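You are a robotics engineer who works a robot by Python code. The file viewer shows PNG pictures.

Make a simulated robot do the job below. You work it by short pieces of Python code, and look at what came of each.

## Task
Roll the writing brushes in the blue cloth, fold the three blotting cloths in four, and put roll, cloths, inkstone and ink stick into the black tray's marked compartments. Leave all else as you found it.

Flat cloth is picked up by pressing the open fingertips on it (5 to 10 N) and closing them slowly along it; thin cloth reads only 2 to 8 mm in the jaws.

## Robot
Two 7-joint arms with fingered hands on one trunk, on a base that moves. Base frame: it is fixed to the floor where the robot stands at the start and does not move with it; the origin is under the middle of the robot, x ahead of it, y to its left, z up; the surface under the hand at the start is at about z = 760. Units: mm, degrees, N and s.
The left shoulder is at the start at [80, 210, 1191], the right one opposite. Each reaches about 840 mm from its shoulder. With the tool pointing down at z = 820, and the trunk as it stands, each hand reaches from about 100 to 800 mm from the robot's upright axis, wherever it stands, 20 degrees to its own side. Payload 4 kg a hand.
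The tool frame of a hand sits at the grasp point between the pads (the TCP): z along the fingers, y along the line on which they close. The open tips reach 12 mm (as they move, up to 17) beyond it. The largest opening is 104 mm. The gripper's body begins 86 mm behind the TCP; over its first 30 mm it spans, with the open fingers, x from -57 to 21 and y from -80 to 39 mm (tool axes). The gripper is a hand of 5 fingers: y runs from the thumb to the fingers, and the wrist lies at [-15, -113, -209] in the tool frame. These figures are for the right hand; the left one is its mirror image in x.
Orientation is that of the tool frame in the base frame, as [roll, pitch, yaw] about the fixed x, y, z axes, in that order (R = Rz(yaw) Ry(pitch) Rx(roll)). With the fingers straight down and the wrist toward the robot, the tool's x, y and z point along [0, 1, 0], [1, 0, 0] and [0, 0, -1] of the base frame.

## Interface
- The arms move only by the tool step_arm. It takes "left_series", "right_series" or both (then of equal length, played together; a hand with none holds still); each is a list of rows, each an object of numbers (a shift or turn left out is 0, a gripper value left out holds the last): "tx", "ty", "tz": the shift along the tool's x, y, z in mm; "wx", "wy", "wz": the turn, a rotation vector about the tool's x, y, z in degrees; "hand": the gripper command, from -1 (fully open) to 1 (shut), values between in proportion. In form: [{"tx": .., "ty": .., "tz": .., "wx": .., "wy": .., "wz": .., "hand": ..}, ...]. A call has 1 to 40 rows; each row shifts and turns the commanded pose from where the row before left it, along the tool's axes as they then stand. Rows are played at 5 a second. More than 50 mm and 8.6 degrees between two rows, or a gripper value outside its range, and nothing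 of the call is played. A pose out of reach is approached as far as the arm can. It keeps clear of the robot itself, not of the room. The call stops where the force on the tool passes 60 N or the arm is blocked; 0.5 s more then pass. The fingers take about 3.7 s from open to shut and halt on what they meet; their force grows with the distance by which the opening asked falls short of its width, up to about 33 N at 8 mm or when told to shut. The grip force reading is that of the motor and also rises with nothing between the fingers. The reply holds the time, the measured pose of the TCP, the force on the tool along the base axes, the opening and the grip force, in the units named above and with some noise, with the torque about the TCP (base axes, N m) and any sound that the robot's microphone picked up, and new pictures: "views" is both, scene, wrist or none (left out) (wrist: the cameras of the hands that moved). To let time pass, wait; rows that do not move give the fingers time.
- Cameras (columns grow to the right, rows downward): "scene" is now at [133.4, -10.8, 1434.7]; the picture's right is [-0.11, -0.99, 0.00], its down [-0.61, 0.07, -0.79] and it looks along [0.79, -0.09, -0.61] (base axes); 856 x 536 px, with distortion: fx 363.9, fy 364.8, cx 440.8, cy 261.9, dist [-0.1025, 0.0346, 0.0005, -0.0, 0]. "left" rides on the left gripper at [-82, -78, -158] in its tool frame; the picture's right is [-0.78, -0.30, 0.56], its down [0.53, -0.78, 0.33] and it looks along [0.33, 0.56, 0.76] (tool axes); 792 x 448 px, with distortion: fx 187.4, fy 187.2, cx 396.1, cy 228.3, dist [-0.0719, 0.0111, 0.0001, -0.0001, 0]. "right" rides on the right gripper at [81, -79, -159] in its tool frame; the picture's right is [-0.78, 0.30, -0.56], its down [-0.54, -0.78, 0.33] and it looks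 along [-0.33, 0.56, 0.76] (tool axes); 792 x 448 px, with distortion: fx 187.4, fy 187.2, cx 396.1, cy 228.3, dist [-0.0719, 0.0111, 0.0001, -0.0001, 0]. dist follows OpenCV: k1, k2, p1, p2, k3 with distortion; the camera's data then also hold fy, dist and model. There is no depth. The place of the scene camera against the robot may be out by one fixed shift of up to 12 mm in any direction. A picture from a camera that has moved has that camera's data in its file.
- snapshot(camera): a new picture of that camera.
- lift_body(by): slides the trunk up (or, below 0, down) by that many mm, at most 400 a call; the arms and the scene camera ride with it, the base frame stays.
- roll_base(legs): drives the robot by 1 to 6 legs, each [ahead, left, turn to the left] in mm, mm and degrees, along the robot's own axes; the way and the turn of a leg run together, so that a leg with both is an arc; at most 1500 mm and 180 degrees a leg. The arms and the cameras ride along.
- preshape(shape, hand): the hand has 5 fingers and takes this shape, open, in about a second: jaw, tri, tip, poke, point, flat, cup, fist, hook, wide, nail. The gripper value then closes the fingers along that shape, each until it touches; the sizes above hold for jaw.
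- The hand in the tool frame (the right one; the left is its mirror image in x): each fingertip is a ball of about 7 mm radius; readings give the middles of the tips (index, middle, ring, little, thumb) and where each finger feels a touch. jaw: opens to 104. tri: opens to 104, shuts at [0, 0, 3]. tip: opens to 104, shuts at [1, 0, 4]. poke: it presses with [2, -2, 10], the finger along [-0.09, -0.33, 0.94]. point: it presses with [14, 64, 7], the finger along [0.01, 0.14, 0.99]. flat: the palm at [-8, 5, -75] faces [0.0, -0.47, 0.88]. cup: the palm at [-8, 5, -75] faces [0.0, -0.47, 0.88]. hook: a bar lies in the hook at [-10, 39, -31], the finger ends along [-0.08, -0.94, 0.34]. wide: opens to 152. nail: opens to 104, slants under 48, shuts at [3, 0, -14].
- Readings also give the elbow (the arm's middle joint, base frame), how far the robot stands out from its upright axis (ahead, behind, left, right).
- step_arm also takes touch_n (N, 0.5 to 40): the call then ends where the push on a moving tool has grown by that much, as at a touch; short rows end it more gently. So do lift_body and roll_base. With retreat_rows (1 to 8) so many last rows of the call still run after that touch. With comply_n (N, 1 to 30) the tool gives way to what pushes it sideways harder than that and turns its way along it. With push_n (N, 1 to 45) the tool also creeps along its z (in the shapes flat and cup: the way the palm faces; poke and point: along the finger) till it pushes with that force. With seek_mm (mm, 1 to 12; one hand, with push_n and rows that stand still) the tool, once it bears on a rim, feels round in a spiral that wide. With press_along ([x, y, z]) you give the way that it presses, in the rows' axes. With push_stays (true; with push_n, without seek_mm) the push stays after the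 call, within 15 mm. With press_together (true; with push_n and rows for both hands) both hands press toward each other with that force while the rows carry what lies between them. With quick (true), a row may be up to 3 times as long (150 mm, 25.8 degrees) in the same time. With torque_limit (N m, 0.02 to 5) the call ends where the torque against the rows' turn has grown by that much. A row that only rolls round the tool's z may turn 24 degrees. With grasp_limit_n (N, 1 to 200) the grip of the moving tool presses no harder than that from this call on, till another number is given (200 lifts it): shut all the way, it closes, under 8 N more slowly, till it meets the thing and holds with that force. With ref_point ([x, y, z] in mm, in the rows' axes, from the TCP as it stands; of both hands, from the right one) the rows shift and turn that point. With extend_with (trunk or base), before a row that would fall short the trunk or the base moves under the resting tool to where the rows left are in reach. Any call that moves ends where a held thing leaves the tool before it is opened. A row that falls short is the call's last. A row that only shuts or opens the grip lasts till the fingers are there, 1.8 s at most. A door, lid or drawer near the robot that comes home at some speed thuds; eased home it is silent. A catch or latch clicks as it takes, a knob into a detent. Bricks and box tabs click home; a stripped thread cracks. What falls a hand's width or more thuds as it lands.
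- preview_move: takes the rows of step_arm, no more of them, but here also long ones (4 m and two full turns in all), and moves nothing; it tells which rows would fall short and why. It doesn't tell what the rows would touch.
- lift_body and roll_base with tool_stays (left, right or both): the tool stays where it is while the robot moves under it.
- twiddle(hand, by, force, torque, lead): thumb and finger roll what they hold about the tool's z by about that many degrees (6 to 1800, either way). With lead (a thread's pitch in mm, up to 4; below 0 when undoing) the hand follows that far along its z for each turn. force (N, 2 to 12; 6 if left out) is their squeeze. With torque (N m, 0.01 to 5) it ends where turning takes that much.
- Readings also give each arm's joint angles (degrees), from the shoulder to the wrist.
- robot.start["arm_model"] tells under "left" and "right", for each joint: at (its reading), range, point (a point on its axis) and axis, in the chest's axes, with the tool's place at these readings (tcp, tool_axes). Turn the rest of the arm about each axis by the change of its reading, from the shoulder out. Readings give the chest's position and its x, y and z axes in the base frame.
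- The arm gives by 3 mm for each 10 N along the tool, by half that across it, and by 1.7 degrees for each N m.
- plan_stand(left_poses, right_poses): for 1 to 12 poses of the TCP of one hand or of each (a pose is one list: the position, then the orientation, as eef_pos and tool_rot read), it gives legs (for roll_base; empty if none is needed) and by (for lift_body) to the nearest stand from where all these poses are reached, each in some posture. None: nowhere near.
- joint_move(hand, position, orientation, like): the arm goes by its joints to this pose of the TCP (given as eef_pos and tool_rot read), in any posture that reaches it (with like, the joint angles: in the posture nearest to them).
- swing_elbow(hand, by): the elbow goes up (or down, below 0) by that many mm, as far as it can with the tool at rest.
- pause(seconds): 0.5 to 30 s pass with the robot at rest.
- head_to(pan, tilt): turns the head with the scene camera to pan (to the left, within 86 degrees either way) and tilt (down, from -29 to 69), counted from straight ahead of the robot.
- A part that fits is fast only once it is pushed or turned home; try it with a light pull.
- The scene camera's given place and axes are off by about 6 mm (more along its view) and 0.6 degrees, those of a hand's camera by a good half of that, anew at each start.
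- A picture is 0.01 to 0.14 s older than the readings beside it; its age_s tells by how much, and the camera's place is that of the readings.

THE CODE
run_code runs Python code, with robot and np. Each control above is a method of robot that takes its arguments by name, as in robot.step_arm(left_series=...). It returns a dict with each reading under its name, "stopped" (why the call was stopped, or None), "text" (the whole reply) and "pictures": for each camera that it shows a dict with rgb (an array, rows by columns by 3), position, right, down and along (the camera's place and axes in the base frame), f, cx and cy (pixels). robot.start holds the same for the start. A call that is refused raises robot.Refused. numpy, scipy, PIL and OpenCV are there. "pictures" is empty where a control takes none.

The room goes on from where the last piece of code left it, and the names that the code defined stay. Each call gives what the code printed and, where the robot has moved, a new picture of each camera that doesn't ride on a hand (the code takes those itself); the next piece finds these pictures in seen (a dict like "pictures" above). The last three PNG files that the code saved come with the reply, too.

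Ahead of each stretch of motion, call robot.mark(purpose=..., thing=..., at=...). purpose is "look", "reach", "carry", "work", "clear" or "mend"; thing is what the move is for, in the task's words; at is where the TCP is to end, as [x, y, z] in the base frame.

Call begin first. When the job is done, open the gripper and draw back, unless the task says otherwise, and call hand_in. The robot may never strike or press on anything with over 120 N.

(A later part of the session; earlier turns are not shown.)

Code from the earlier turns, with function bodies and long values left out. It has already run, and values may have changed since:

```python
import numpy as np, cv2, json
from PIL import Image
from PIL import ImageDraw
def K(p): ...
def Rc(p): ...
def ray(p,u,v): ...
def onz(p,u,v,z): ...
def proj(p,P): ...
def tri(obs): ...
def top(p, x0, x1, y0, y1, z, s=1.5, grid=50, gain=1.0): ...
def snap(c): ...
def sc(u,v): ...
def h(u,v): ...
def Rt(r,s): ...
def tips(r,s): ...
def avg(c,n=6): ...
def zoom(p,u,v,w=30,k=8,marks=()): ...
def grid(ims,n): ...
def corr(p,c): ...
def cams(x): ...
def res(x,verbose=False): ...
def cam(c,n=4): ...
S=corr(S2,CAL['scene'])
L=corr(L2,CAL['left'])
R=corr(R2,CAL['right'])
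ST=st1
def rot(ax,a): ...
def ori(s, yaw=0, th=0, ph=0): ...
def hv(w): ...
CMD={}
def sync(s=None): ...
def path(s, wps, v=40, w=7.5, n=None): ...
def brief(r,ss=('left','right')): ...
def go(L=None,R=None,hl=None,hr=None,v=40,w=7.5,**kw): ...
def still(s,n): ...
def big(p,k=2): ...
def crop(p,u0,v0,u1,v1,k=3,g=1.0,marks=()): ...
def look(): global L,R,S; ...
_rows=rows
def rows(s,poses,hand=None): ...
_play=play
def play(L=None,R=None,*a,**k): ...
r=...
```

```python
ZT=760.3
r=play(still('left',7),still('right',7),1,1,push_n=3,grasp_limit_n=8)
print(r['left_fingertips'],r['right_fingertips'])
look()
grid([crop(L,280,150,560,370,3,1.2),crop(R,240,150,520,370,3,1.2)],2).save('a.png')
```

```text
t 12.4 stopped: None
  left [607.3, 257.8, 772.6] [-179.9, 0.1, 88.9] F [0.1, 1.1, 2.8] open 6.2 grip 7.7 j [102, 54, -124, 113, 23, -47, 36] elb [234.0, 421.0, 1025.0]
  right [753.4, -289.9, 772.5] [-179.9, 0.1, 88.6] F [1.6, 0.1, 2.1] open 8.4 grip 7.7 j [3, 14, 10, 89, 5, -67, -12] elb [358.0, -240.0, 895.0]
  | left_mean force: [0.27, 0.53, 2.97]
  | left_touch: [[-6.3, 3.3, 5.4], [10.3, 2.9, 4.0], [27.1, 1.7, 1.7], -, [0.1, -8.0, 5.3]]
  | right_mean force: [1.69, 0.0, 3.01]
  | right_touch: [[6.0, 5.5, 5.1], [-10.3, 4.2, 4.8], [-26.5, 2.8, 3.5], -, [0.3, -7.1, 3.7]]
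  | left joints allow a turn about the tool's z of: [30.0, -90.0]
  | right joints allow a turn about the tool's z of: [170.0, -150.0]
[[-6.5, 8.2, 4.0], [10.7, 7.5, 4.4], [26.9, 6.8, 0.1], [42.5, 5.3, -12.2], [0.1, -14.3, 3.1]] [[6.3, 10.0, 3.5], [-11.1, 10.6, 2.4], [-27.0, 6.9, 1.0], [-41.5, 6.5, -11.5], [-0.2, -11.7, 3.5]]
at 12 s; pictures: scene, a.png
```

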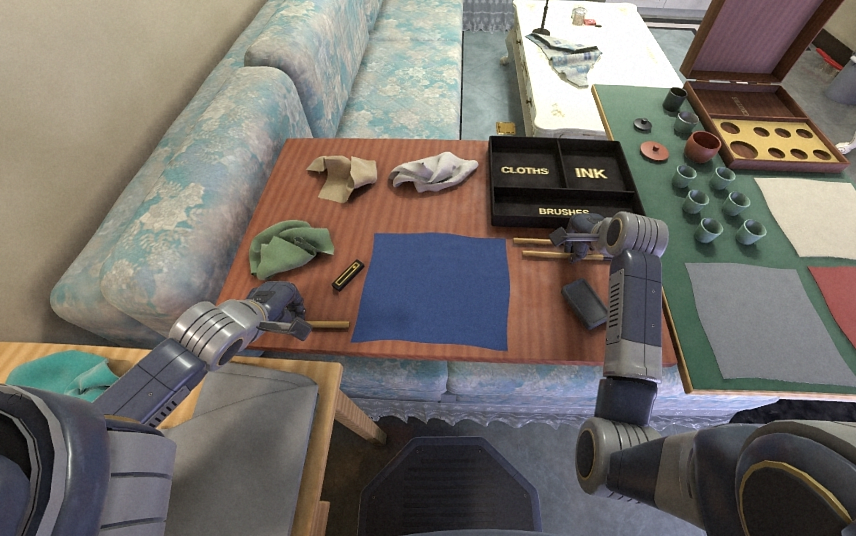

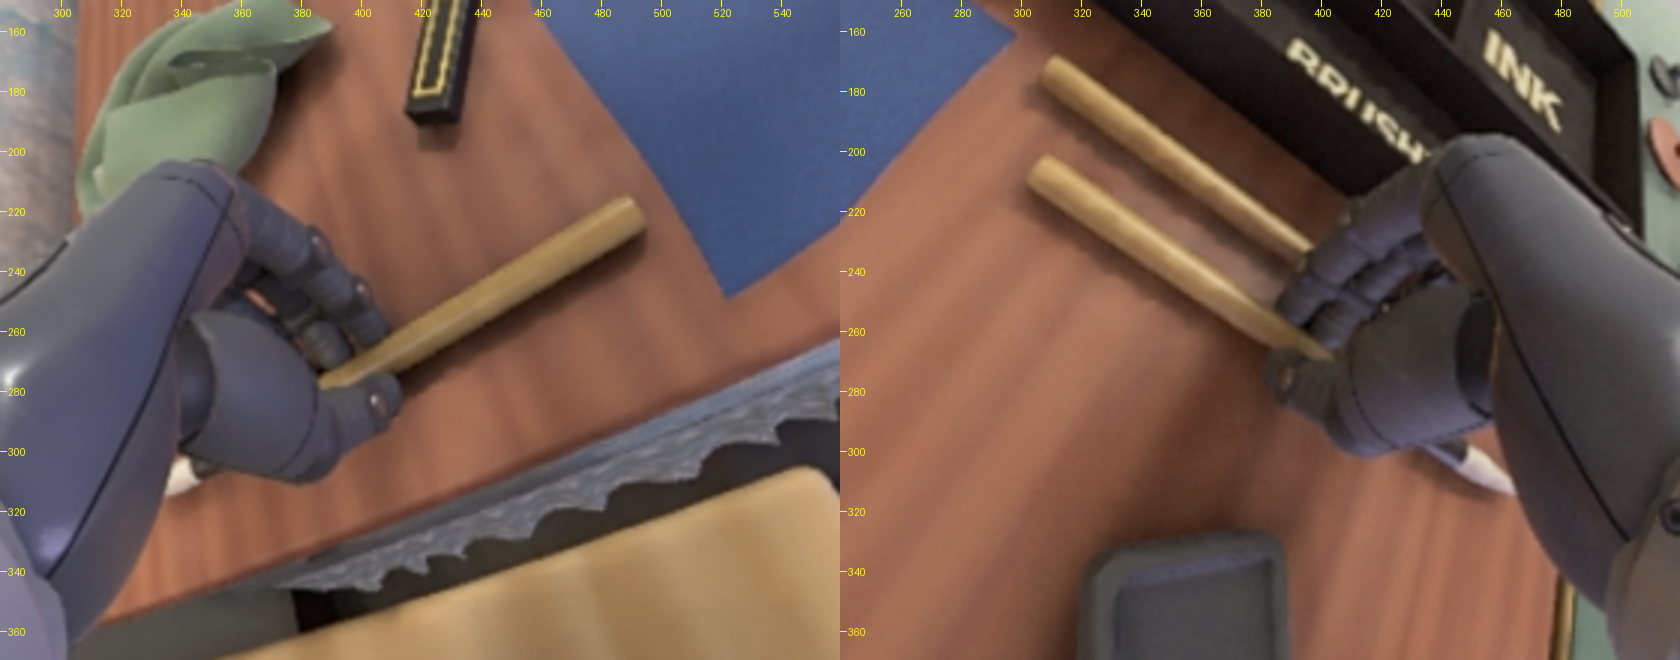

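```python
robot.mark(purpose='carry',thing='writing brushes onto the blue cloth',at=[639,17,776])
r=go(L=[((607.3,257.8,790),None),((615,257,835),None)],R=[((753.4,-289.9,795),None),((735,-240,835),None),((660,-30,825),ori('right',-4)),((639,17,790),None),((639,17,777),None)],v=32)
print(r['left_touch'],r['right_touch'])
look()
grid([big(L,1.2),big(R,1.2)],2).save('a.png')
```

```text
t 16.0 stopped: None
  left [615.1, 257.1, 834.5] [-179.9, 0.2, 88.9] F [1.0, 0.1, 0.1] open 7.4 grip 8.0 j [94, 66, -116, 120, 31, -52, 44] elb [264.0, 456.0, 1079.0]
  right [639.9, 17.9, 778.4] [179.7, -0.1, 86.0] F [0.4, -0.8, 5.1] open 7.2 grip 5.6 j [-36, 13, -16, 91, -27, -82, 54] elb [347.0, -216.0, 894.0]
  | left_touch: [[-5.7, 4.3, 5.2], [10.0, 3.2, 4.2], -, -, [0.1, -7.3, 4.2]]
  | right_touch: [[4.5, 2.2, 5.4], [-8.4, 4.9, 9.1], [-30.7, 3.3, 8.6], -, [-1.4, -1.7, 5.7]]
  | left joints allow a turn about the tool's z of: [30.0, -70.0]
  | right joints allow a turn about the tool's z of: [140.0, -230.0]
[[-5.7, 4.3, 5.2], [10.0, 3.2, 4.2], None, None, [0.1, -7.3, 4.2]] [[4.5, 2.2, 5.4], [-8.4, 4.9, 9.1], [-30.7, 3.3, 8.6], None, [-1.4, -1.7, 5.7]]
at 16 s; pictures: scene, a.png
```

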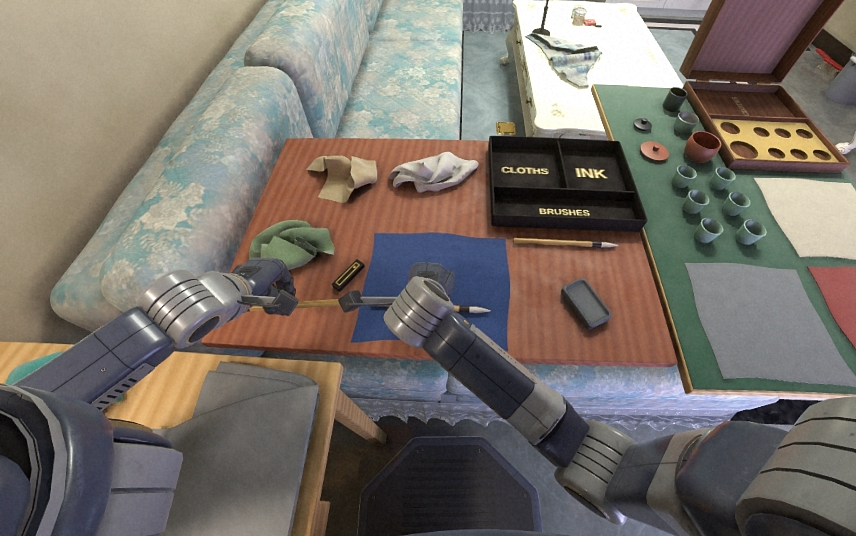

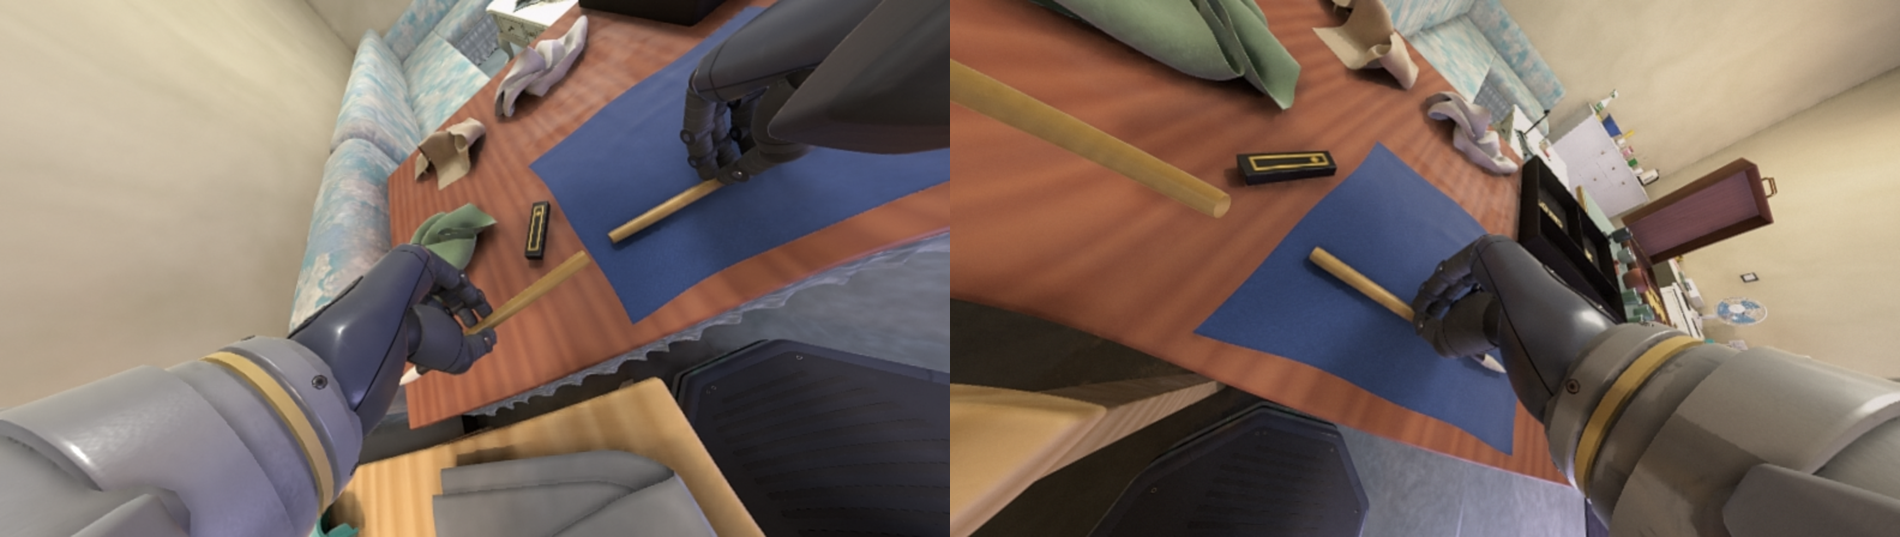

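```python
print(ST['right_fingertips'])
print(tri([(L,612/1.2,238/1.2),(R,(1316-950)/1.2,255/1.2)]))
grid([crop(L,480,30,720,230,4,1.6,proj(L,tips(ST,'right'))),crop(R,280,170,500,370,4,1.6,proj(R,tips(ST,'right')))],2).save('a.png')
```

```text
[[5.9, 7.6, 2.8], [-9.4, 7.9, 3.1], [-26.9, 4.8, 0.0], [-41.5, 6.5, -11.5], [-1.2, -5.0, 1.9]]
(array([655.15170236, 116.48333373, 754.9087517 ]), [0.1, 0.1])
at 16 s; pictures: a.png
```

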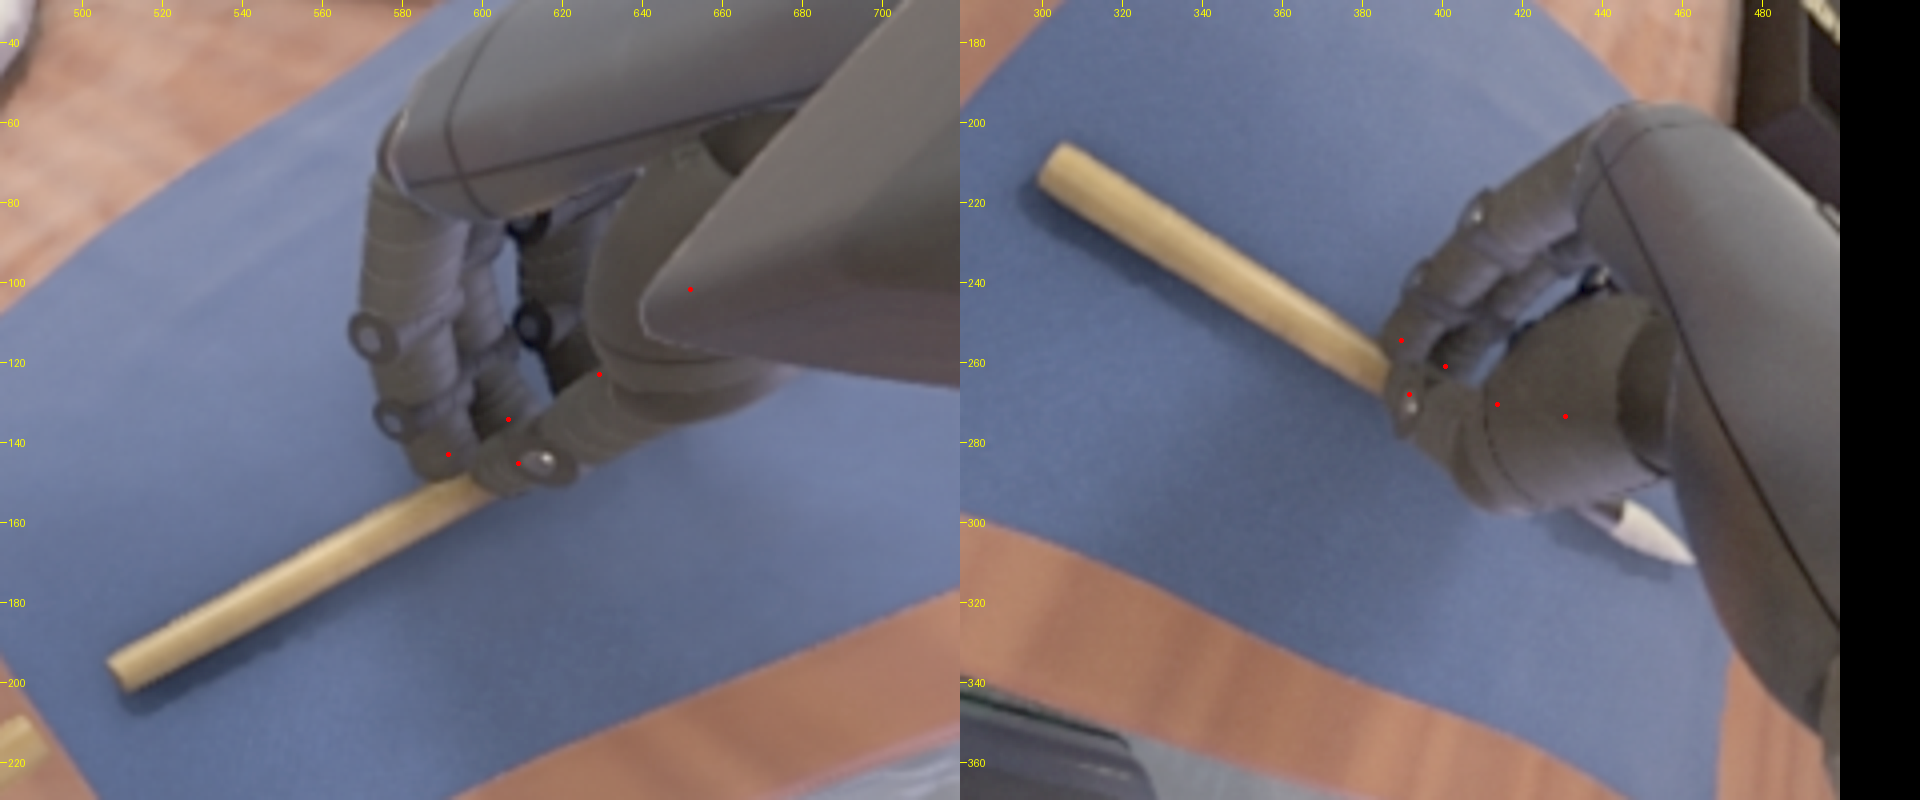

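```python
def tool(s,P,r=None):
    r=r or ST; return (np.array(P)-r[s+'_eef_pos'])@Rt(r,s)
for n,a,b in[('PIP',(572,114),(408.5,223)),('DIP',(577,134),(394,238)),('thumbIP',(614.5,145),(392.5,271)),('MCP',(577,62),(442,199))]:
    X,e=tri([(L,*a),(R,*b)]);print(n,tool('right',X).round(1),e)
print(onz(R,305,211,768),onz(L,510,198,768),onz(R,463,310,768),onz(S,492,310.5,768))
top(S,540,900,-480,160,ZT+6,2.2,gain=1.3).save('a.png')
```

```text
PIP [ 12.1  33.6 -25.7] [0.4, 0.4]
DIP [11.9 22.3 -5.2] [0.3, 0.3]
thumbIP [  0.5 -10.4  -4.7] [0.1, 0.1]
MCP [ 12.   39.2 -73.5] [2.2, 2.2]
[650.29854386 116.3703935  768.        ] [649.16185542 119.49996678 768.        ] [ 628.88511709 -107.43044148  768.        ] [ 629.22716561 -113.38691617  768.        ]
at 16 s; pictures: a.png
```

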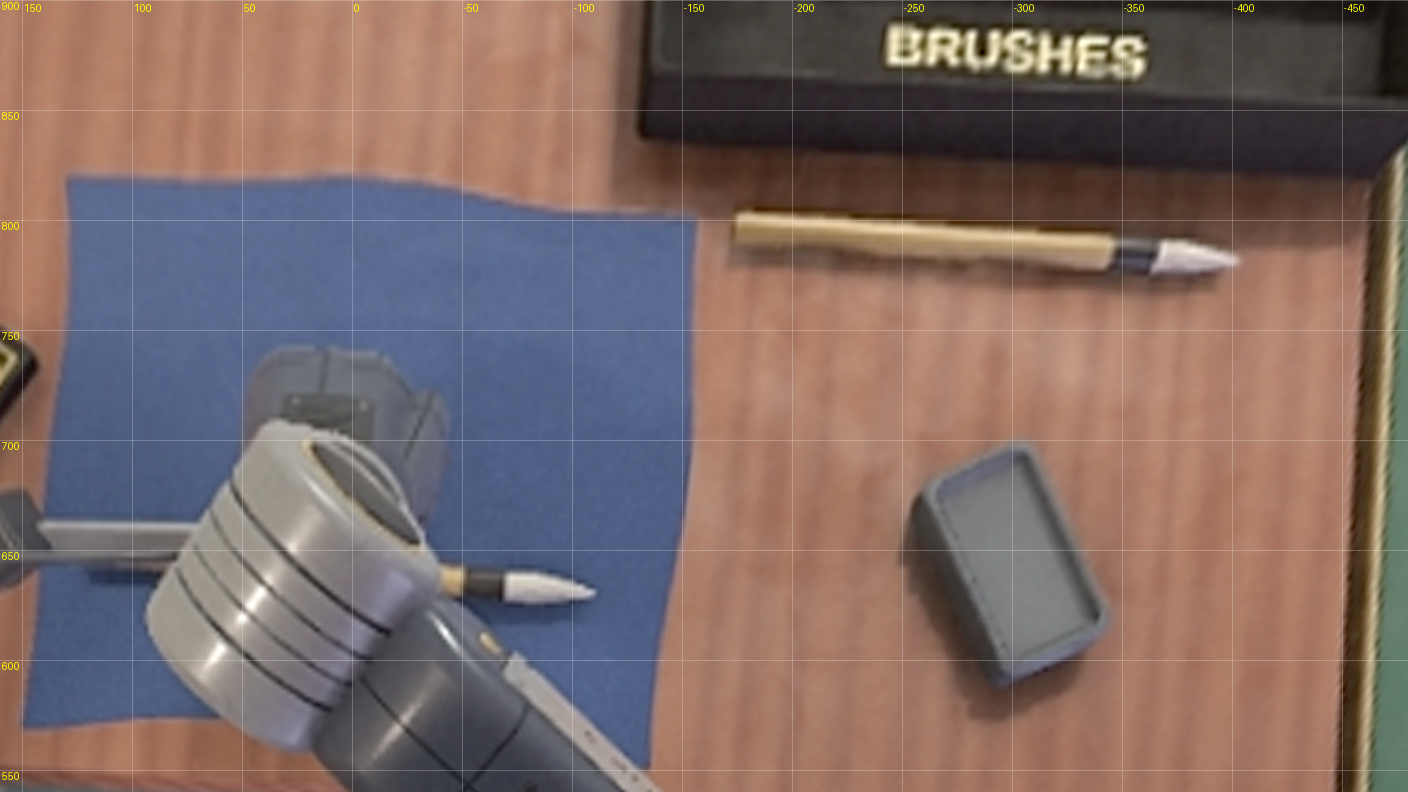

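```python
robot.mark(purpose='carry',thing='second writing brush onto the blue cloth',at=[658,-13,779])
sync('right')
Lw=[((625,235,840),None),((650,90,830),ori('left',-5,15)),((658,-13,800),ori('left',-5.2,30)),((657.5,-13,781),None)]
Rw=[((640,17,800),None),((700,-130,850),ori('right',-4,-7)),((778,-280,815),ori('right',-3.5,-15)),((786,-280,790),None)]
Rp=path('right',Rw,34);Lp=still('left',4)+path('left',Lw,28,6)
r=play(Lp,Rp,prev=True)
if r['text'].startswith('every'):
    r=play(Lp,Rp,hr=[hv(6)]*2+[hv(4)])
    print(r.get('left_touch'),r['right_fingertips'])
    look()
    grid([crop(L,280,150,560,370,3,1.4),crop(R,240,150,520,370,3,1.4)],2).save('a.png')
```

```text
every row is in reach
left fingertips at the last pose, as now bent (base frame): [[661.0, -20.0, 772.0], [663.0, -3.0, 773.0], [664.0, 13.0, 777.0], [671.0, 27.0, 788.0], [644.0, -13.0, 784.0]]
right fingertips at the last pose, as now bent (base frame): [[792.0, -276.0, 787.0], [792.0, -292.0, 787.0], [787.0, -309.0, 790.0], [785.0, -324.0, 802.0], [780.0, -282.0, 786.0]]
t 20.7 stopped: None
  left [656.6, -14.3, 780.0] [-150.2, -0.2, 84.6] F [0.1, -1.0, -0.5] open 5.4 grip 7.8 j [17, 56, -86, 80, 50, -83, 57] elb [535.0, 273.0, 1023.0]
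  right [784.2, -281.9, 788.8] [165.2, 0.0, 86.2] F [1.2, -0.3, 0.1] open 4.2 grip 0.0 j [1, 9, 9, 91, 4, -48, -7] elb [330.0, -238.0, 890.0]
  | left_touch: [[-5.6, 3.5, 5.5], [9.9, 3.0, 4.8], -, -, [0.1, -8.2, 3.6]]
  | left joints allow a turn about the tool's z of: [120.0, -100.0]
  | right joints allow a turn about the tool's z of: [180.0, -180.0]
[[-5.6, 3.5, 5.5], [9.9, 3.0, 4.8], None, None, [0.1, -8.2, 3.6]] [[6.8, 8.9, 3.7], [-11.7, 8.7, 4.1], [-27.9, 9.3, 0.6], [-41.9, 10.5, -12.4], [-0.3, -9.4, 3.6]]
at 21 s; pictures: scene, a.png
```

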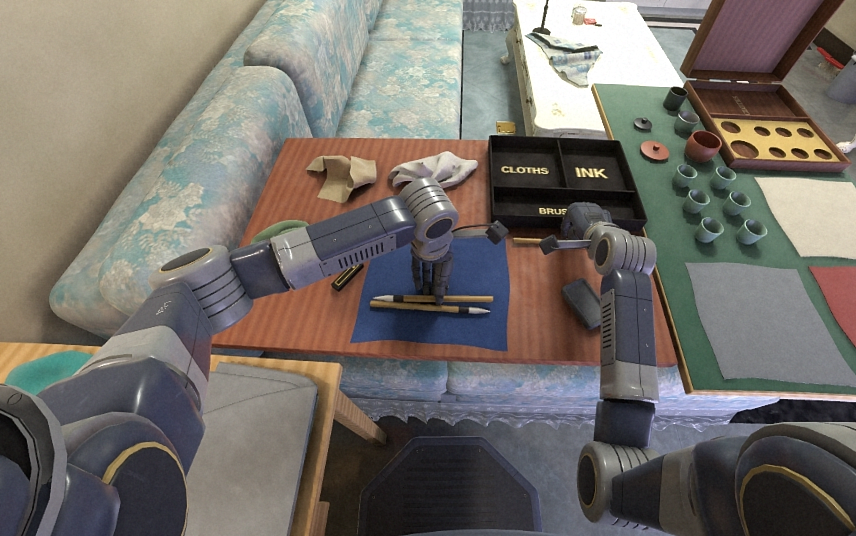

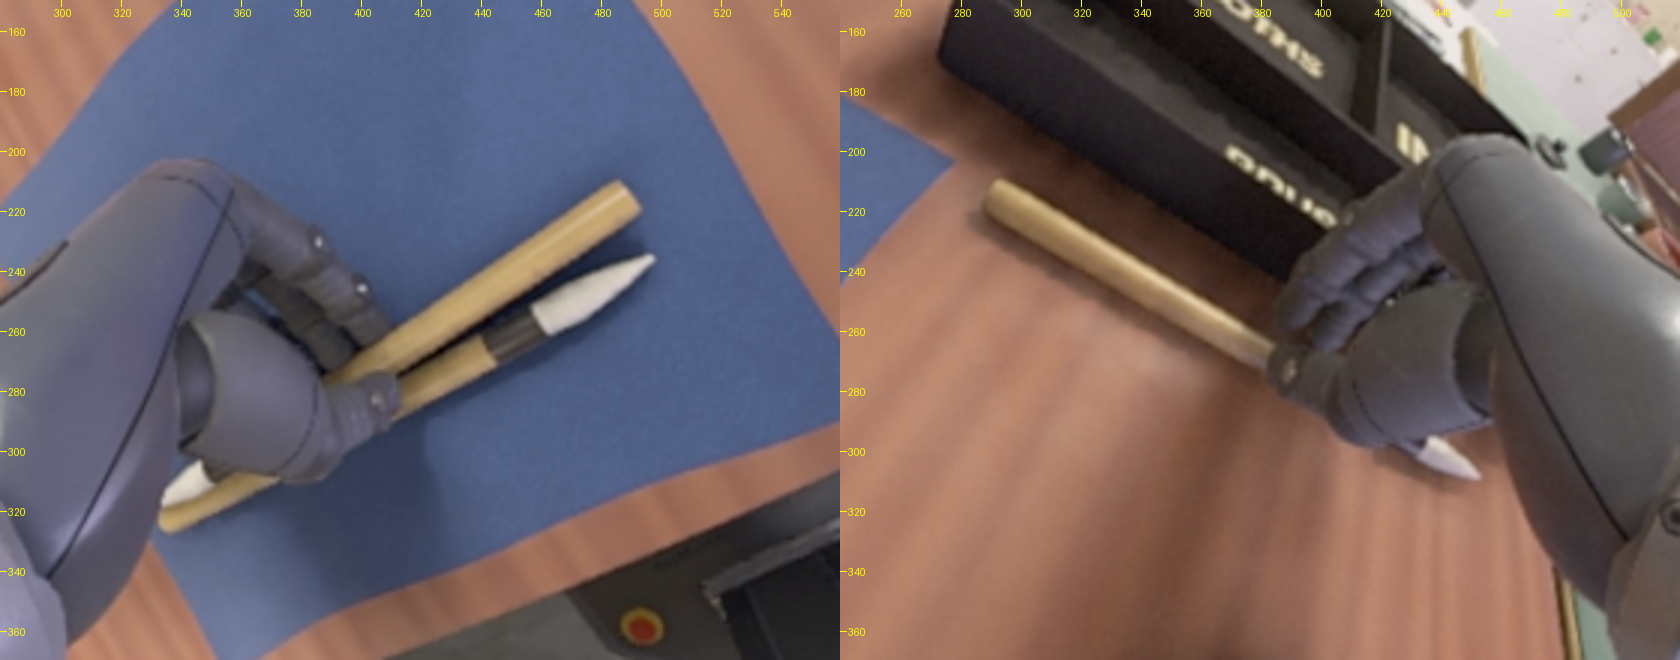

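```python
sync()
Rl=ori('left',-7.5,30)
r=play([((657,-14,778.3),Rl),((657,-14,778),Rl)]+[((657,-14,778),Rl)]*4,hl=[1,1,hv(18)])
print(r.get('left_touch'))
robot.mark(purpose='reach',thing='third writing brush',at=[765,-284,773])
Rr=CMD['right'][1]
Lp=path('left',[((662,-12,800),None),((660,60,850),ori('left',-5,15,5)),((620,170,860),ori('left',-4,0,12))],36)
r=play(Lp,path('right',[((786,-282,782),None)],3))
r=play(R=still('right',4),push_n=3)
print(r.get('right_touch'))
look()
top(S,540,900,-480,160,ZT+7,2.2,gain=1.3).save('a.png')
```

```text
t 23.1 stopped: None
  left [657.3, -14.1, 779.0] [-149.9, 0.3, 82.4] F [-0.7, -0.1, 4.0] open 19.2 grip 0.0 j [18, 57, -87, 79, 51, -82, 55] elb [536.0, 274.0, 1026.0]
  | left_mean force: [-0.62, 0.28, 2.81]
  | right_mean force: [0.98, 0.23, 0.0]
  | left joints allow a turn about the tool's z of: [110.0, -100.0]
None
t 25.2 stopped: None
  left [619.7, 170.8, 859.7] [180.0, 12.2, 85.8] F [1.3, 0.4, 0.4] open 19.0 grip 0.0 j [90, 58, -110, 123, 38, -56, 42] elb [286.0, 437.0, 1035.0]
  right [785.7, -281.0, 782.0] [165.2, 0.0, 86.2] F [0.9, 1.3, 0.3] open 4.2 grip 0.0 j [0, 9, 9, 90, 4, -47, -7] elb [331.0, -238.0, 891.0]
  | left joints allow a turn about the tool's z of: [30.0, -60.0]
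  | right joints allow a turn about the tool's z of: [180.0, -180.0]
t 26.2 stopped: None
  right [786.8, -280.9, 779.0] [165.2, 0.0, 86.2] F [0.5, 0.9, 1.9] open 4.2 grip 0.1 j [0, 9, 9, 89, 4, -46, -7] elb [331.0, -238.0, 891.0]
  | left_mean force: [1.02, 0.37, 0.66]
  | right_mean force: [0.68, 0.93, 1.51]
  | right_touch: [-, -, -, -, [0.0, -6.5, 7.8]]
  | right joints allow a turn about the tool's z of: [180.0, -180.0]
[None, None, None, None, [0.0, -6.5, 7.8]]
at 26 s; pictures: scene, a.png
```

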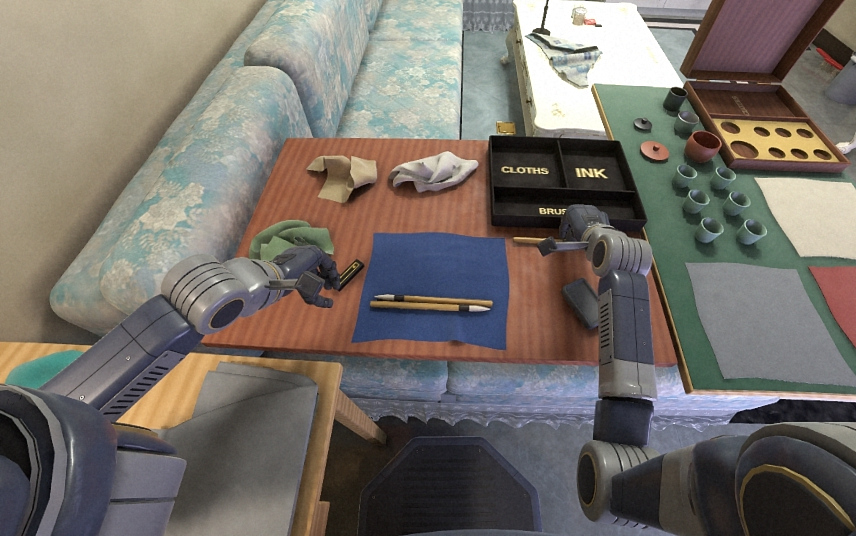

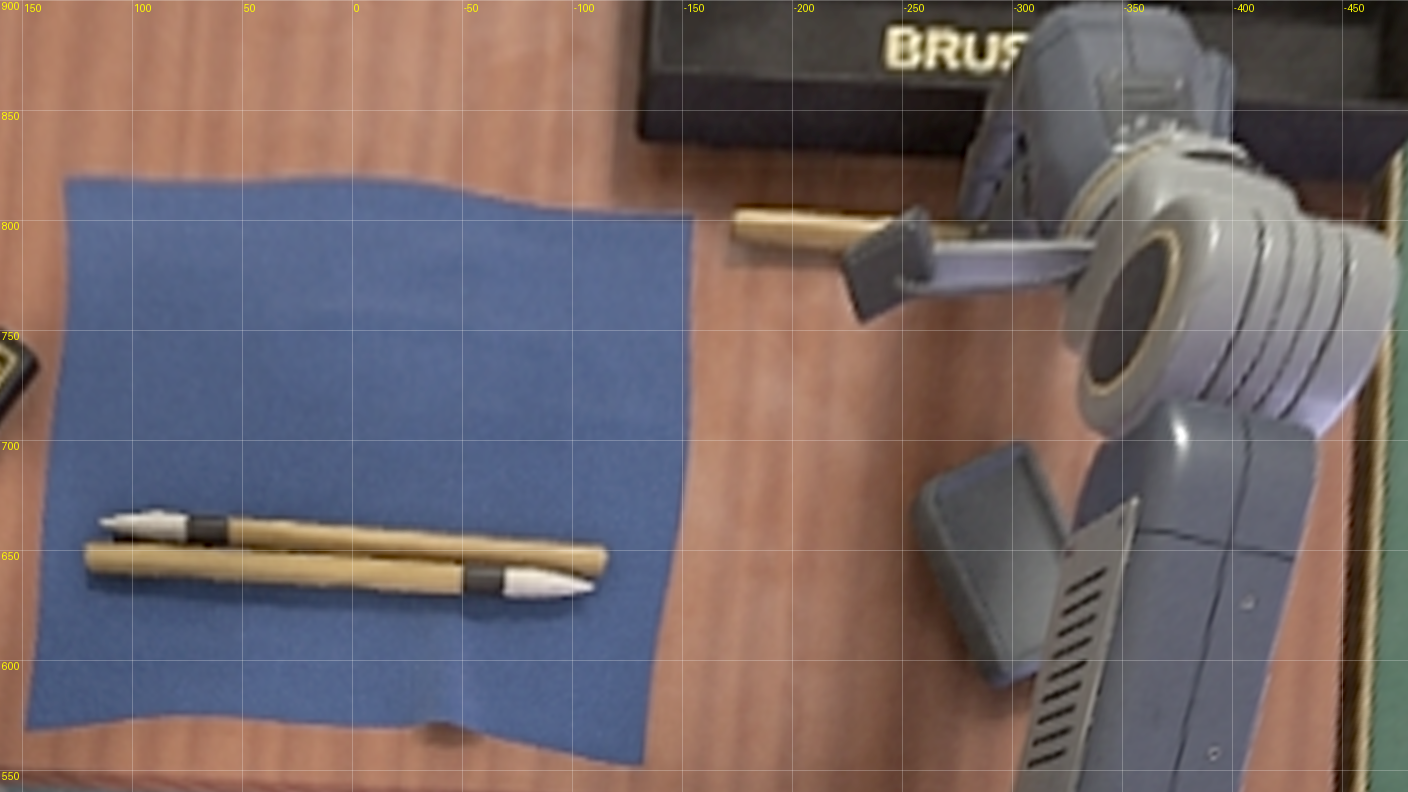

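```python
z=CMD['right'][0][2]
r=play(R=path('right',[((762,-281,z-0.5),ori('right',-3.5,0))],5,4),push_n=3)
print(r.get('right_touch'))
look()
print(onz(S,514,240,767))
grid([top(S,700,860,-430,-150,ZT+6,3,gain=1.3),top(R,700,860,-430,-150,ZT+6,3,gain=1.3)],2).save('a.png')
```

```text
t 28.0 stopped: None
  right [763.1, -281.2, 780.4] [179.6, 0.1, 86.8] F [2.8, 0.1, 3.9] open 2.8 grip 0.2 j [1, 16, 9, 89, 2, -67, -7] elb [365.0, -239.0, 896.0]
  | right_touch: [[6.9, 5.9, 7.9], [-7.4, 7.0, 11.5], -, -, -]
  | right joints allow a turn about the tool's z of: [160.0, -140.0]
[[6.9, 5.9, 7.9], [-7.4, 7.0, 11.5], None, None, None]
[ 795.6368975  -175.08215532  767.        ]
at 28 s; pictures: scene, a.png
```

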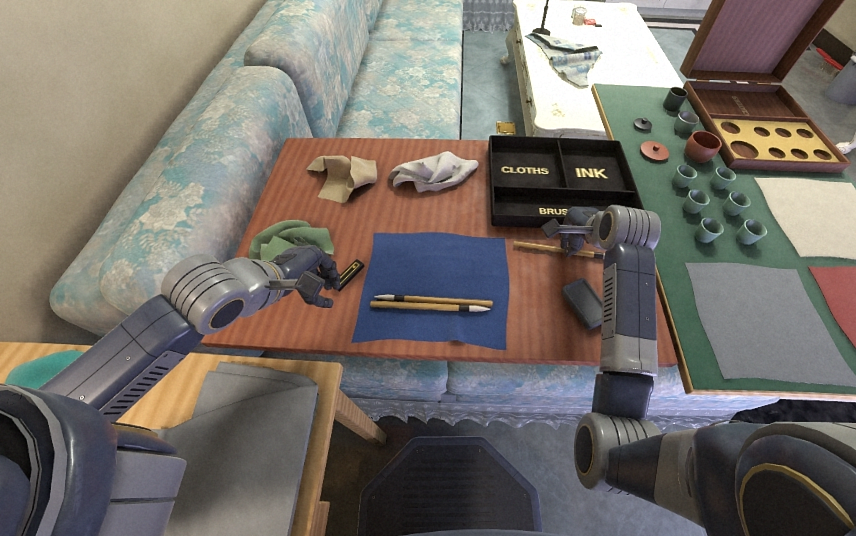

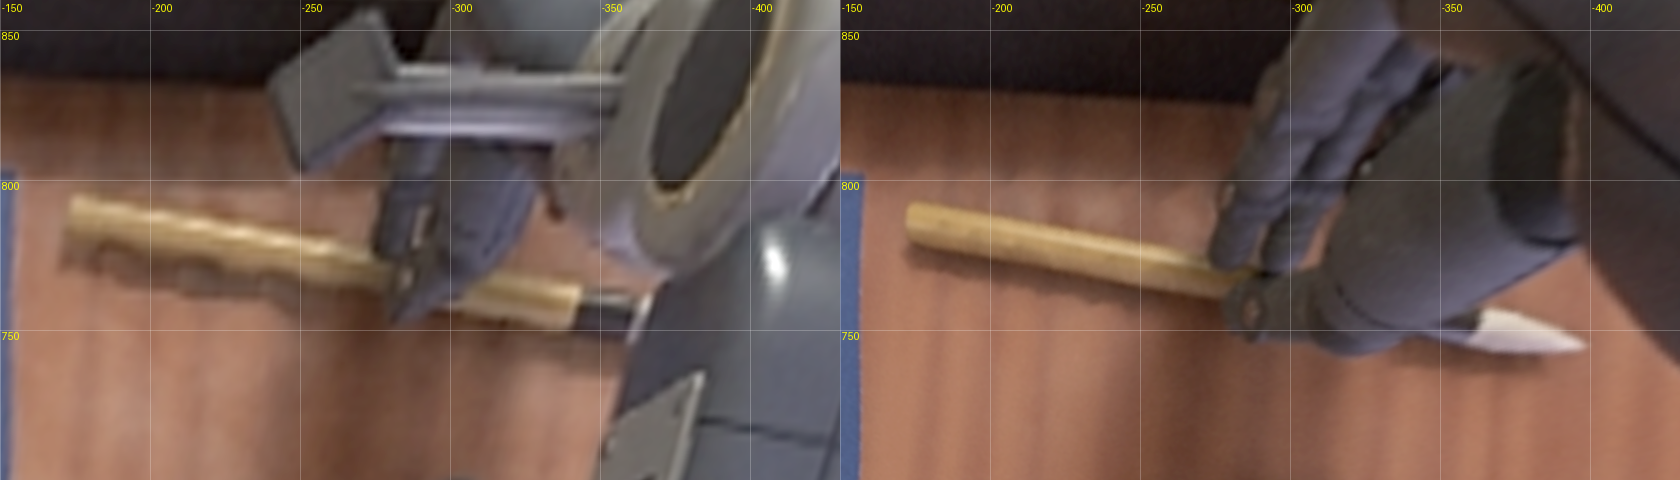

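```python
Rr=ori('right',-10.5)
r=play(R=[((765,-281,783),ori('right',-7)),((766.5,-281,784),Rr),((767,-281,784),Rr),((767,-281,784),Rr),((767,-281,781),Rr),((767,-281,777),Rr),((767,-281,773.5),Rr)],hr=hv(24))
r=play(R=still('right',3),push_n=4)
r=play(R=still('right',7),hr=1,push_n=3,grasp_limit_n=5)
print(r['right_fingertips'])
```

```text
t 29.7 stopped: None
  right [766.8, -281.4, 772.6] [-179.8, 0.2, 79.3] F [0.3, -0.5, 4.4] open 23.2 grip 0.0 j [-1, 16, 8, 87, -4, -66, 3] elb [367.1, -237.0, 896.0]
  | right_touch: [[8.8, 20.3, 12.8], -, -, -, -]
  | right joints allow a turn about the tool's z of: [140.0, -140.0]
t 30.5 stopped: None
  right [766.2, -281.4, 772.0] [-179.5, 0.2, 79.3] F [0.3, -1.1, 4.3] open 25.0 grip 0.1 j [-1, 16, 8, 87, -4, -66, 3] elb [367.1, -237.0, 896.0]
  | left_mean force: [1.0, 0.37, 0.65]
  | right_mean force: [0.28, -1.12, 4.26]
  | right_touch: [-, -, -, -, [4.5, -23.6, 12.6]]
  | right joints allow a turn about the tool's z of: [140.0, -140.0]
t 33.2 stopped: None
  right [766.3, -281.3, 773.5] [-179.6, 0.2, 79.4] F [0.7, -0.1, 2.5] open 3.6 grip 4.9 j [-1, 16, 8, 87, -4, -67, 3] elb [367.1, -237.0, 896.0]
  | left_mean force: [1.1, 0.19, 0.65]
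  | right_mean force: [0.26, -0.66, 3.26]
  | right_touch: [[6.0, 4.9, 5.9], [-10.0, 3.1, 5.9], [-26.3, 0.8, 4.3], -, [-0.1, -7.9, 5.8]]
  | right joints allow a turn about the tool's z of: [140.0, -140.0]
[[5.4, 9.7, 4.3], [-10.8, 8.3, 4.0], [-27.1, 6.2, 1.0], [-42.9, 5.5, -12.3], [-0.7, -12.9, 4.3]]
at 33 s; pictures: scene
```

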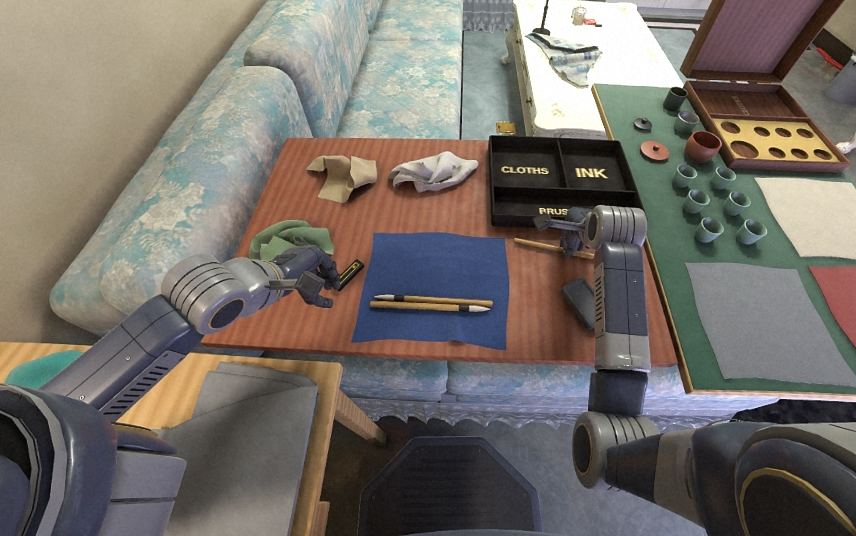

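```python
robot.mark(purpose='carry',thing='third writing brush onto the blue cloth',at=[675,8,779])
Rw=[((766,-281,790),None),((740,-170,805),ori('right',-5,10)),((685,-10,800),ori('right',0,26)),((676,8,784),ori('right',1,28))]
Rp=path('right',Rw,26,5)
r=play(R=Rp,prev=True)
if r['text'].startswith('every'):
    r=play(R=Rp)
    look()
    grid([top(S,560,760,-160,160,ZT+8,2.5,gain=1.3),top(R,560,760,-160,160,ZT+18,2.5,gain=1.3)],2).save('a.png')
```

```text
every row is in reach
right fingertips at the last pose, as now bent (base frame): [[683.0, 14.0, 776.0], [683.0, -3.0, 776.0], [682.0, -19.0, 780.0], [688.0, -35.0, 792.0], [664.0, 7.0, 786.0]]
t 36.8 stopped: None
  right [676.1, 8.7, 783.9] [-152.1, -0.4, 90.9] F [1.3, 0.1, 0.4] open 4.8 grip 4.9 j [-30, 34, -3, 71, -3, -96, 32] elb [433.0, -165.9, 929.1]
  | right_touch: [[5.9, 4.6, 5.7], [-10.3, 3.3, 5.6], [-26.7, 1.0, 5.0], -, [0.3, -5.8, 5.0]]
  | right joints allow a turn about the tool's z of: [70.0, -110.0]
at 37 s; pictures: scene, a.png
```

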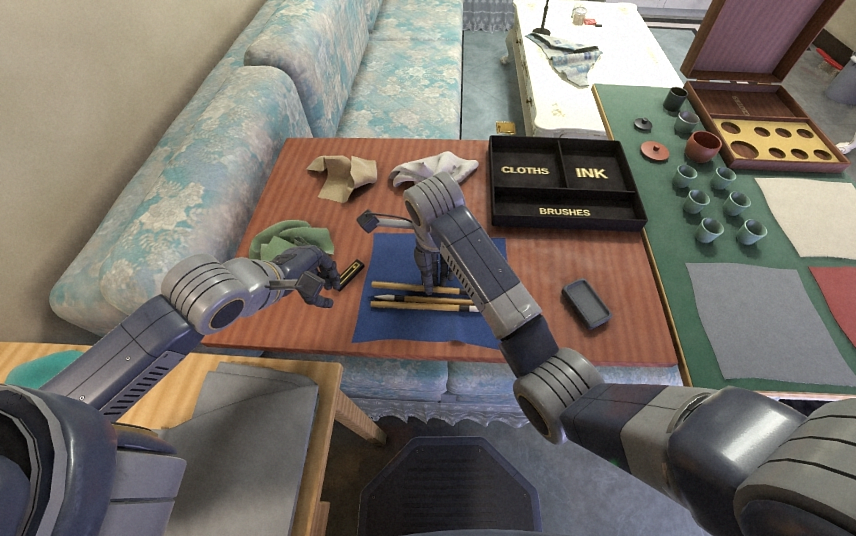

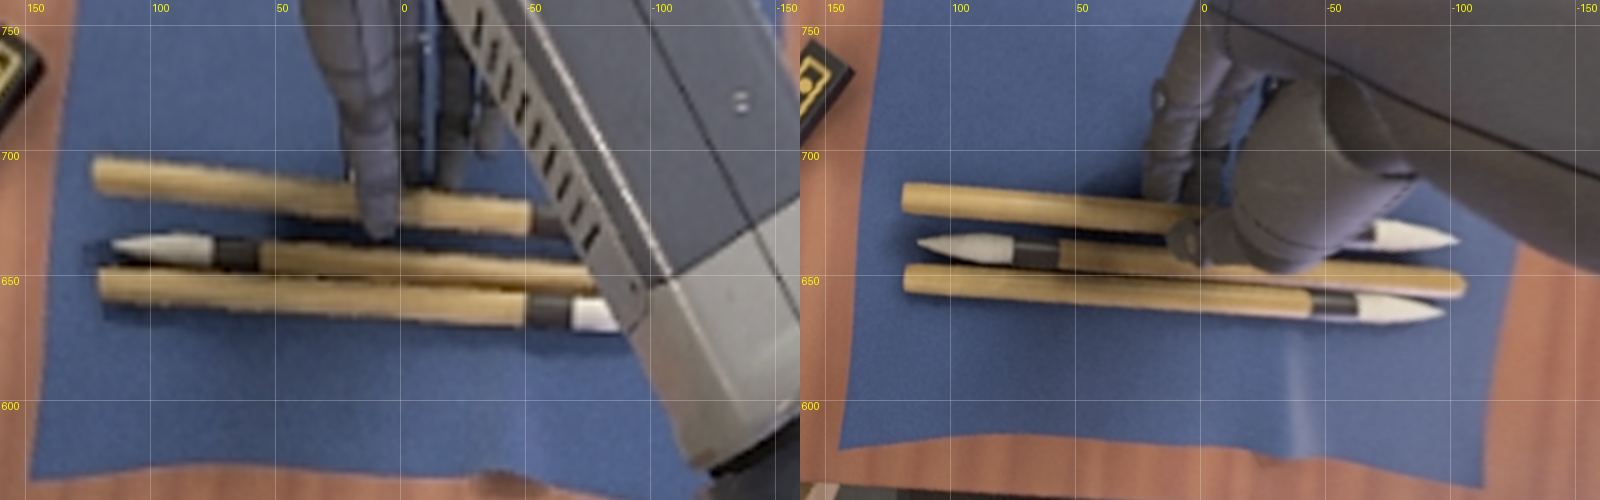

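```python
Rr=ori('right',1.5,28)
r=play(R=[((674.5,8,781),Rr),((674,8,778.8),Rr)]+[((674,8,778.8),Rr)]*4,hr=[1,1,hv(17)])
robot.mark(purpose='reach',thing='near edge of the blue cloth',at=[580,-88,785])
Rw=[((679,8,797),None),((640,-50,815),ori('right',-3,10,5)),((580,-88,790),ori('right',-4,-2,9))]
Lw=[((605,130,825),ori('left',-3,-1,10)),((593,98,790),ori('left',-3,-2,9))]
Rp=path('right',Rw,24,5);Lp=still('left',4)+path('left',Lw,24,5,n=len(Rp)-3)
r=play(Lp,Rp,prev=True)
if r['text'].startswith('every'):
    r=play(Lp,Rp,hl=hv(34),hr=[hv(17)]*2+[hv(34)])
    print(tips(r,'left').round(1).tolist(),tips(r,'right').round(1).tolist())
    look()
    grid([top(L,520,720,-170,170,ZT+1,2.5,gain=1.3),top(R,520,720,-170,170,ZT+1,2.5,gain=1.3)],2).save('a.png')
```

```text
t 39.1 stopped: None
  right [674.4, 8.3, 779.3] [-151.9, -0.3, 91.4] F [1.8, 0.5, 0.1] open 15.6 grip 0.0 j [-30, 33, -3, 70, -3, -96, 31] elb [431.0, -167.0, 928.0]
  | left_mean force: [1.08, 0.18, 0.65]
  | right_mean force: [1.77, 0.56, 0.08]
  | right joints allow a turn about the tool's z of: [80.0, -110.0]
every row is in reach
left fingertips at the last pose, as now bent (base frame): [[608.0, 91.0, 787.0], [609.0, 108.0, 784.0], [610.0, 125.0, 785.0], [613.0, 142.0, 795.0], [576.0, 99.0, 786.0]]
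right fingertips at the last pose, as now bent (base frame): [[597.0, -83.0, 787.0], [596.0, -100.0, 785.0], [594.0, -117.0, 786.0], [595.0, -134.0, 795.0], [564.0, -87.0, 786.0]]
t 41.7 stopped: None
  left [593.0, 98.5, 789.7] [178.4, 9.3, 86.6] F [1.0, 1.2, 0.4] open 33.8 grip 0.0 j [89, 42, -131, 120, 4, -58, 58] elb [292.0, 391.0, 976.0]
  right [580.2, -87.8, 790.0] [177.9, -9.4, 86.3] F [2.0, 0.1, 1.0] open 32.2 grip 0.1 j [-29, -16, -6, 118, -20, -66, 44] elb [216.0, -291.0, 906.0]
  | left joints allow a turn about the tool's z of: [340.0, -120.0]
  | right joints allow a turn about the tool's z of: [60.0, -120.0]
[[616.3, 90.2, 786.6], [617.4, 107.2, 783.9], [618.7, 125.1, 785.0], [620.1, 141.2, 795.4], [567.4, 98.5, 786.2]] [[604.2, -82.8, 787.2], [604.4, -99.4, 784.7], [603.5, -117.3, 785.8], [603.7, -133.7, 796.1], [555.1, -84.6, 786.0]]
at 42 s; pictures: scene, a.png
```

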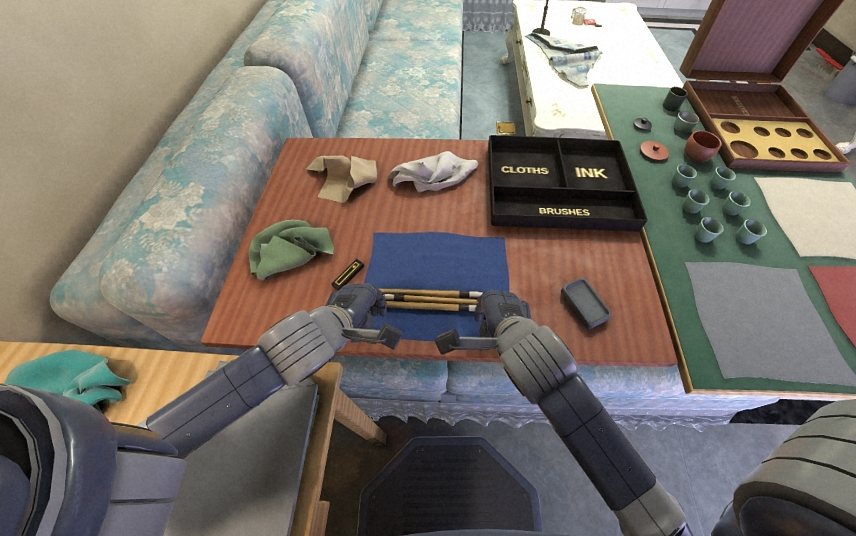

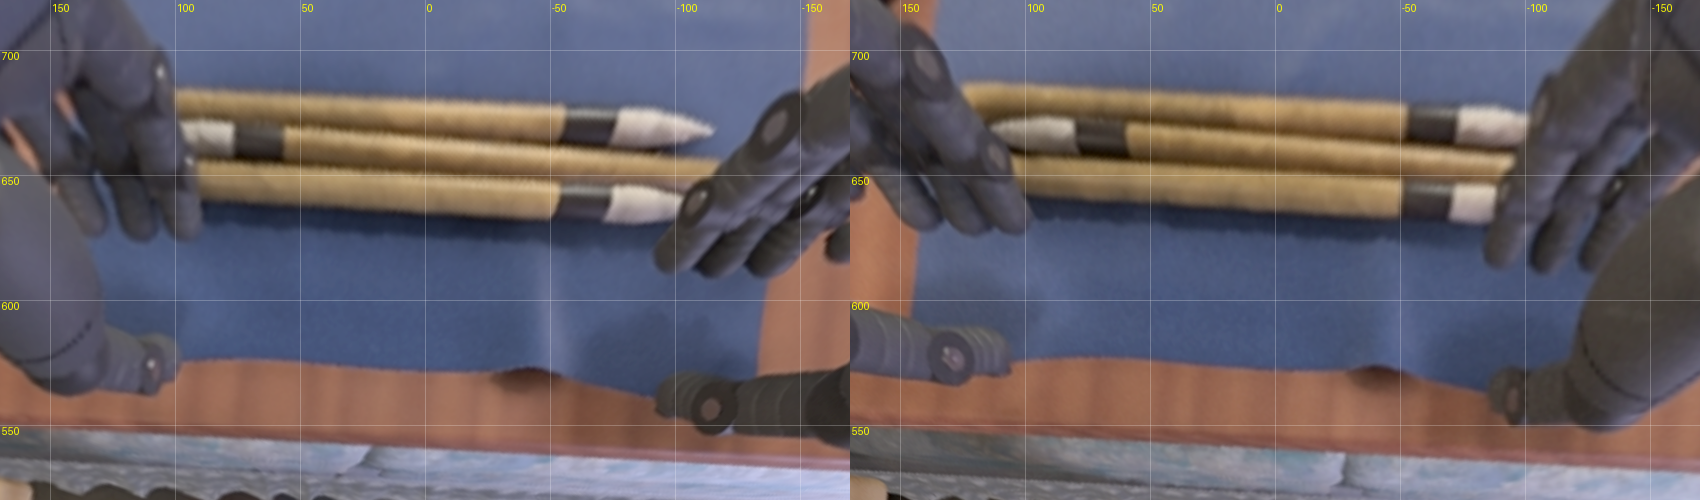

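```python
Rl=ori('left',-3,-3,8);Rr=ori('right',-4,-3,8)
r=go(L=[((597,98,777),Rl)],R=[((584,-88,777),Rr)],v=5)
r=play(still('left',6),still('right',6),push_n=6)
print(tips(r,'left').round(1).tolist(),tips(r,'right').round(1).tolist())
look()
grid([crop(L,300,150,580,370,3,1.5),crop(R,220,150,500,370,3,1.5)],2).save('a.png')
```

```text
t 42.9 stopped: None
  left [596.9, 98.3, 776.9] [177.3, 8.2, 86.4] F [0.2, 1.2, 0.9] open 33.8 grip 0.1 j [89, 41, -133, 118, 1, -57, 59] elb [291.0, 387.0, 972.0]
  right [584.2, -88.9, 776.5] [177.1, -8.5, 86.3] F [0.1, 0.7, 1.4] open 32.2 grip 0.1 j [-29, -16, -6, 115, -22, -64, 44] elb [215.0, -292.0, 907.0]
  | left joints allow a turn about the tool's z of: [340.0, -120.0]
  | right joints allow a turn about the tool's z of: [70.0, -130.0]
t 44.2 stopped: None
  left [596.6, 97.9, 773.6] [177.3, 8.2, 86.4] F [0.3, 1.2, 5.9] open 34.4 grip 0.0 j [89, 41, -133, 117, 1, -56, 59] elb [291.0, 386.0, 972.0]
  right [584.2, -87.5, 773.4] [177.0, -8.5, 86.4] F [0.0, -0.4, 6.7] open 33.2 grip 0.1 j [-29, -16, -6, 114, -22, -63, 45] elb [216.0, -292.0, 907.0]
  | left_mean force: [0.3, 1.0, 2.49]
  | left_touch: [-, -, -, -, [6.0, -26.1, 11.2]]
  | right_mean force: [0.2, 0.14, 3.02]
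  | right_touch: [-, -, -, -, [-6.6, -27.1, 11.1]]
  | left joints allow a turn about the tool's z of: [340.0, -120.0]
  | right joints allow a turn about the tool's z of: [70.0, -130.0]
[[619.9, 89.7, 770.9], [621.1, 106.6, 768.4], [622.4, 124.6, 769.9], [623.6, 140.4, 780.6], [571.0, 98.0, 769.6]] [[608.3, -82.6, 770.9], [608.4, -99.2, 768.7], [607.6, -117.0, 770.0], [607.6, -133.3, 780.6], [559.8, -86.0, 768.5]]
at 44 s; pictures: scene, a.png
```

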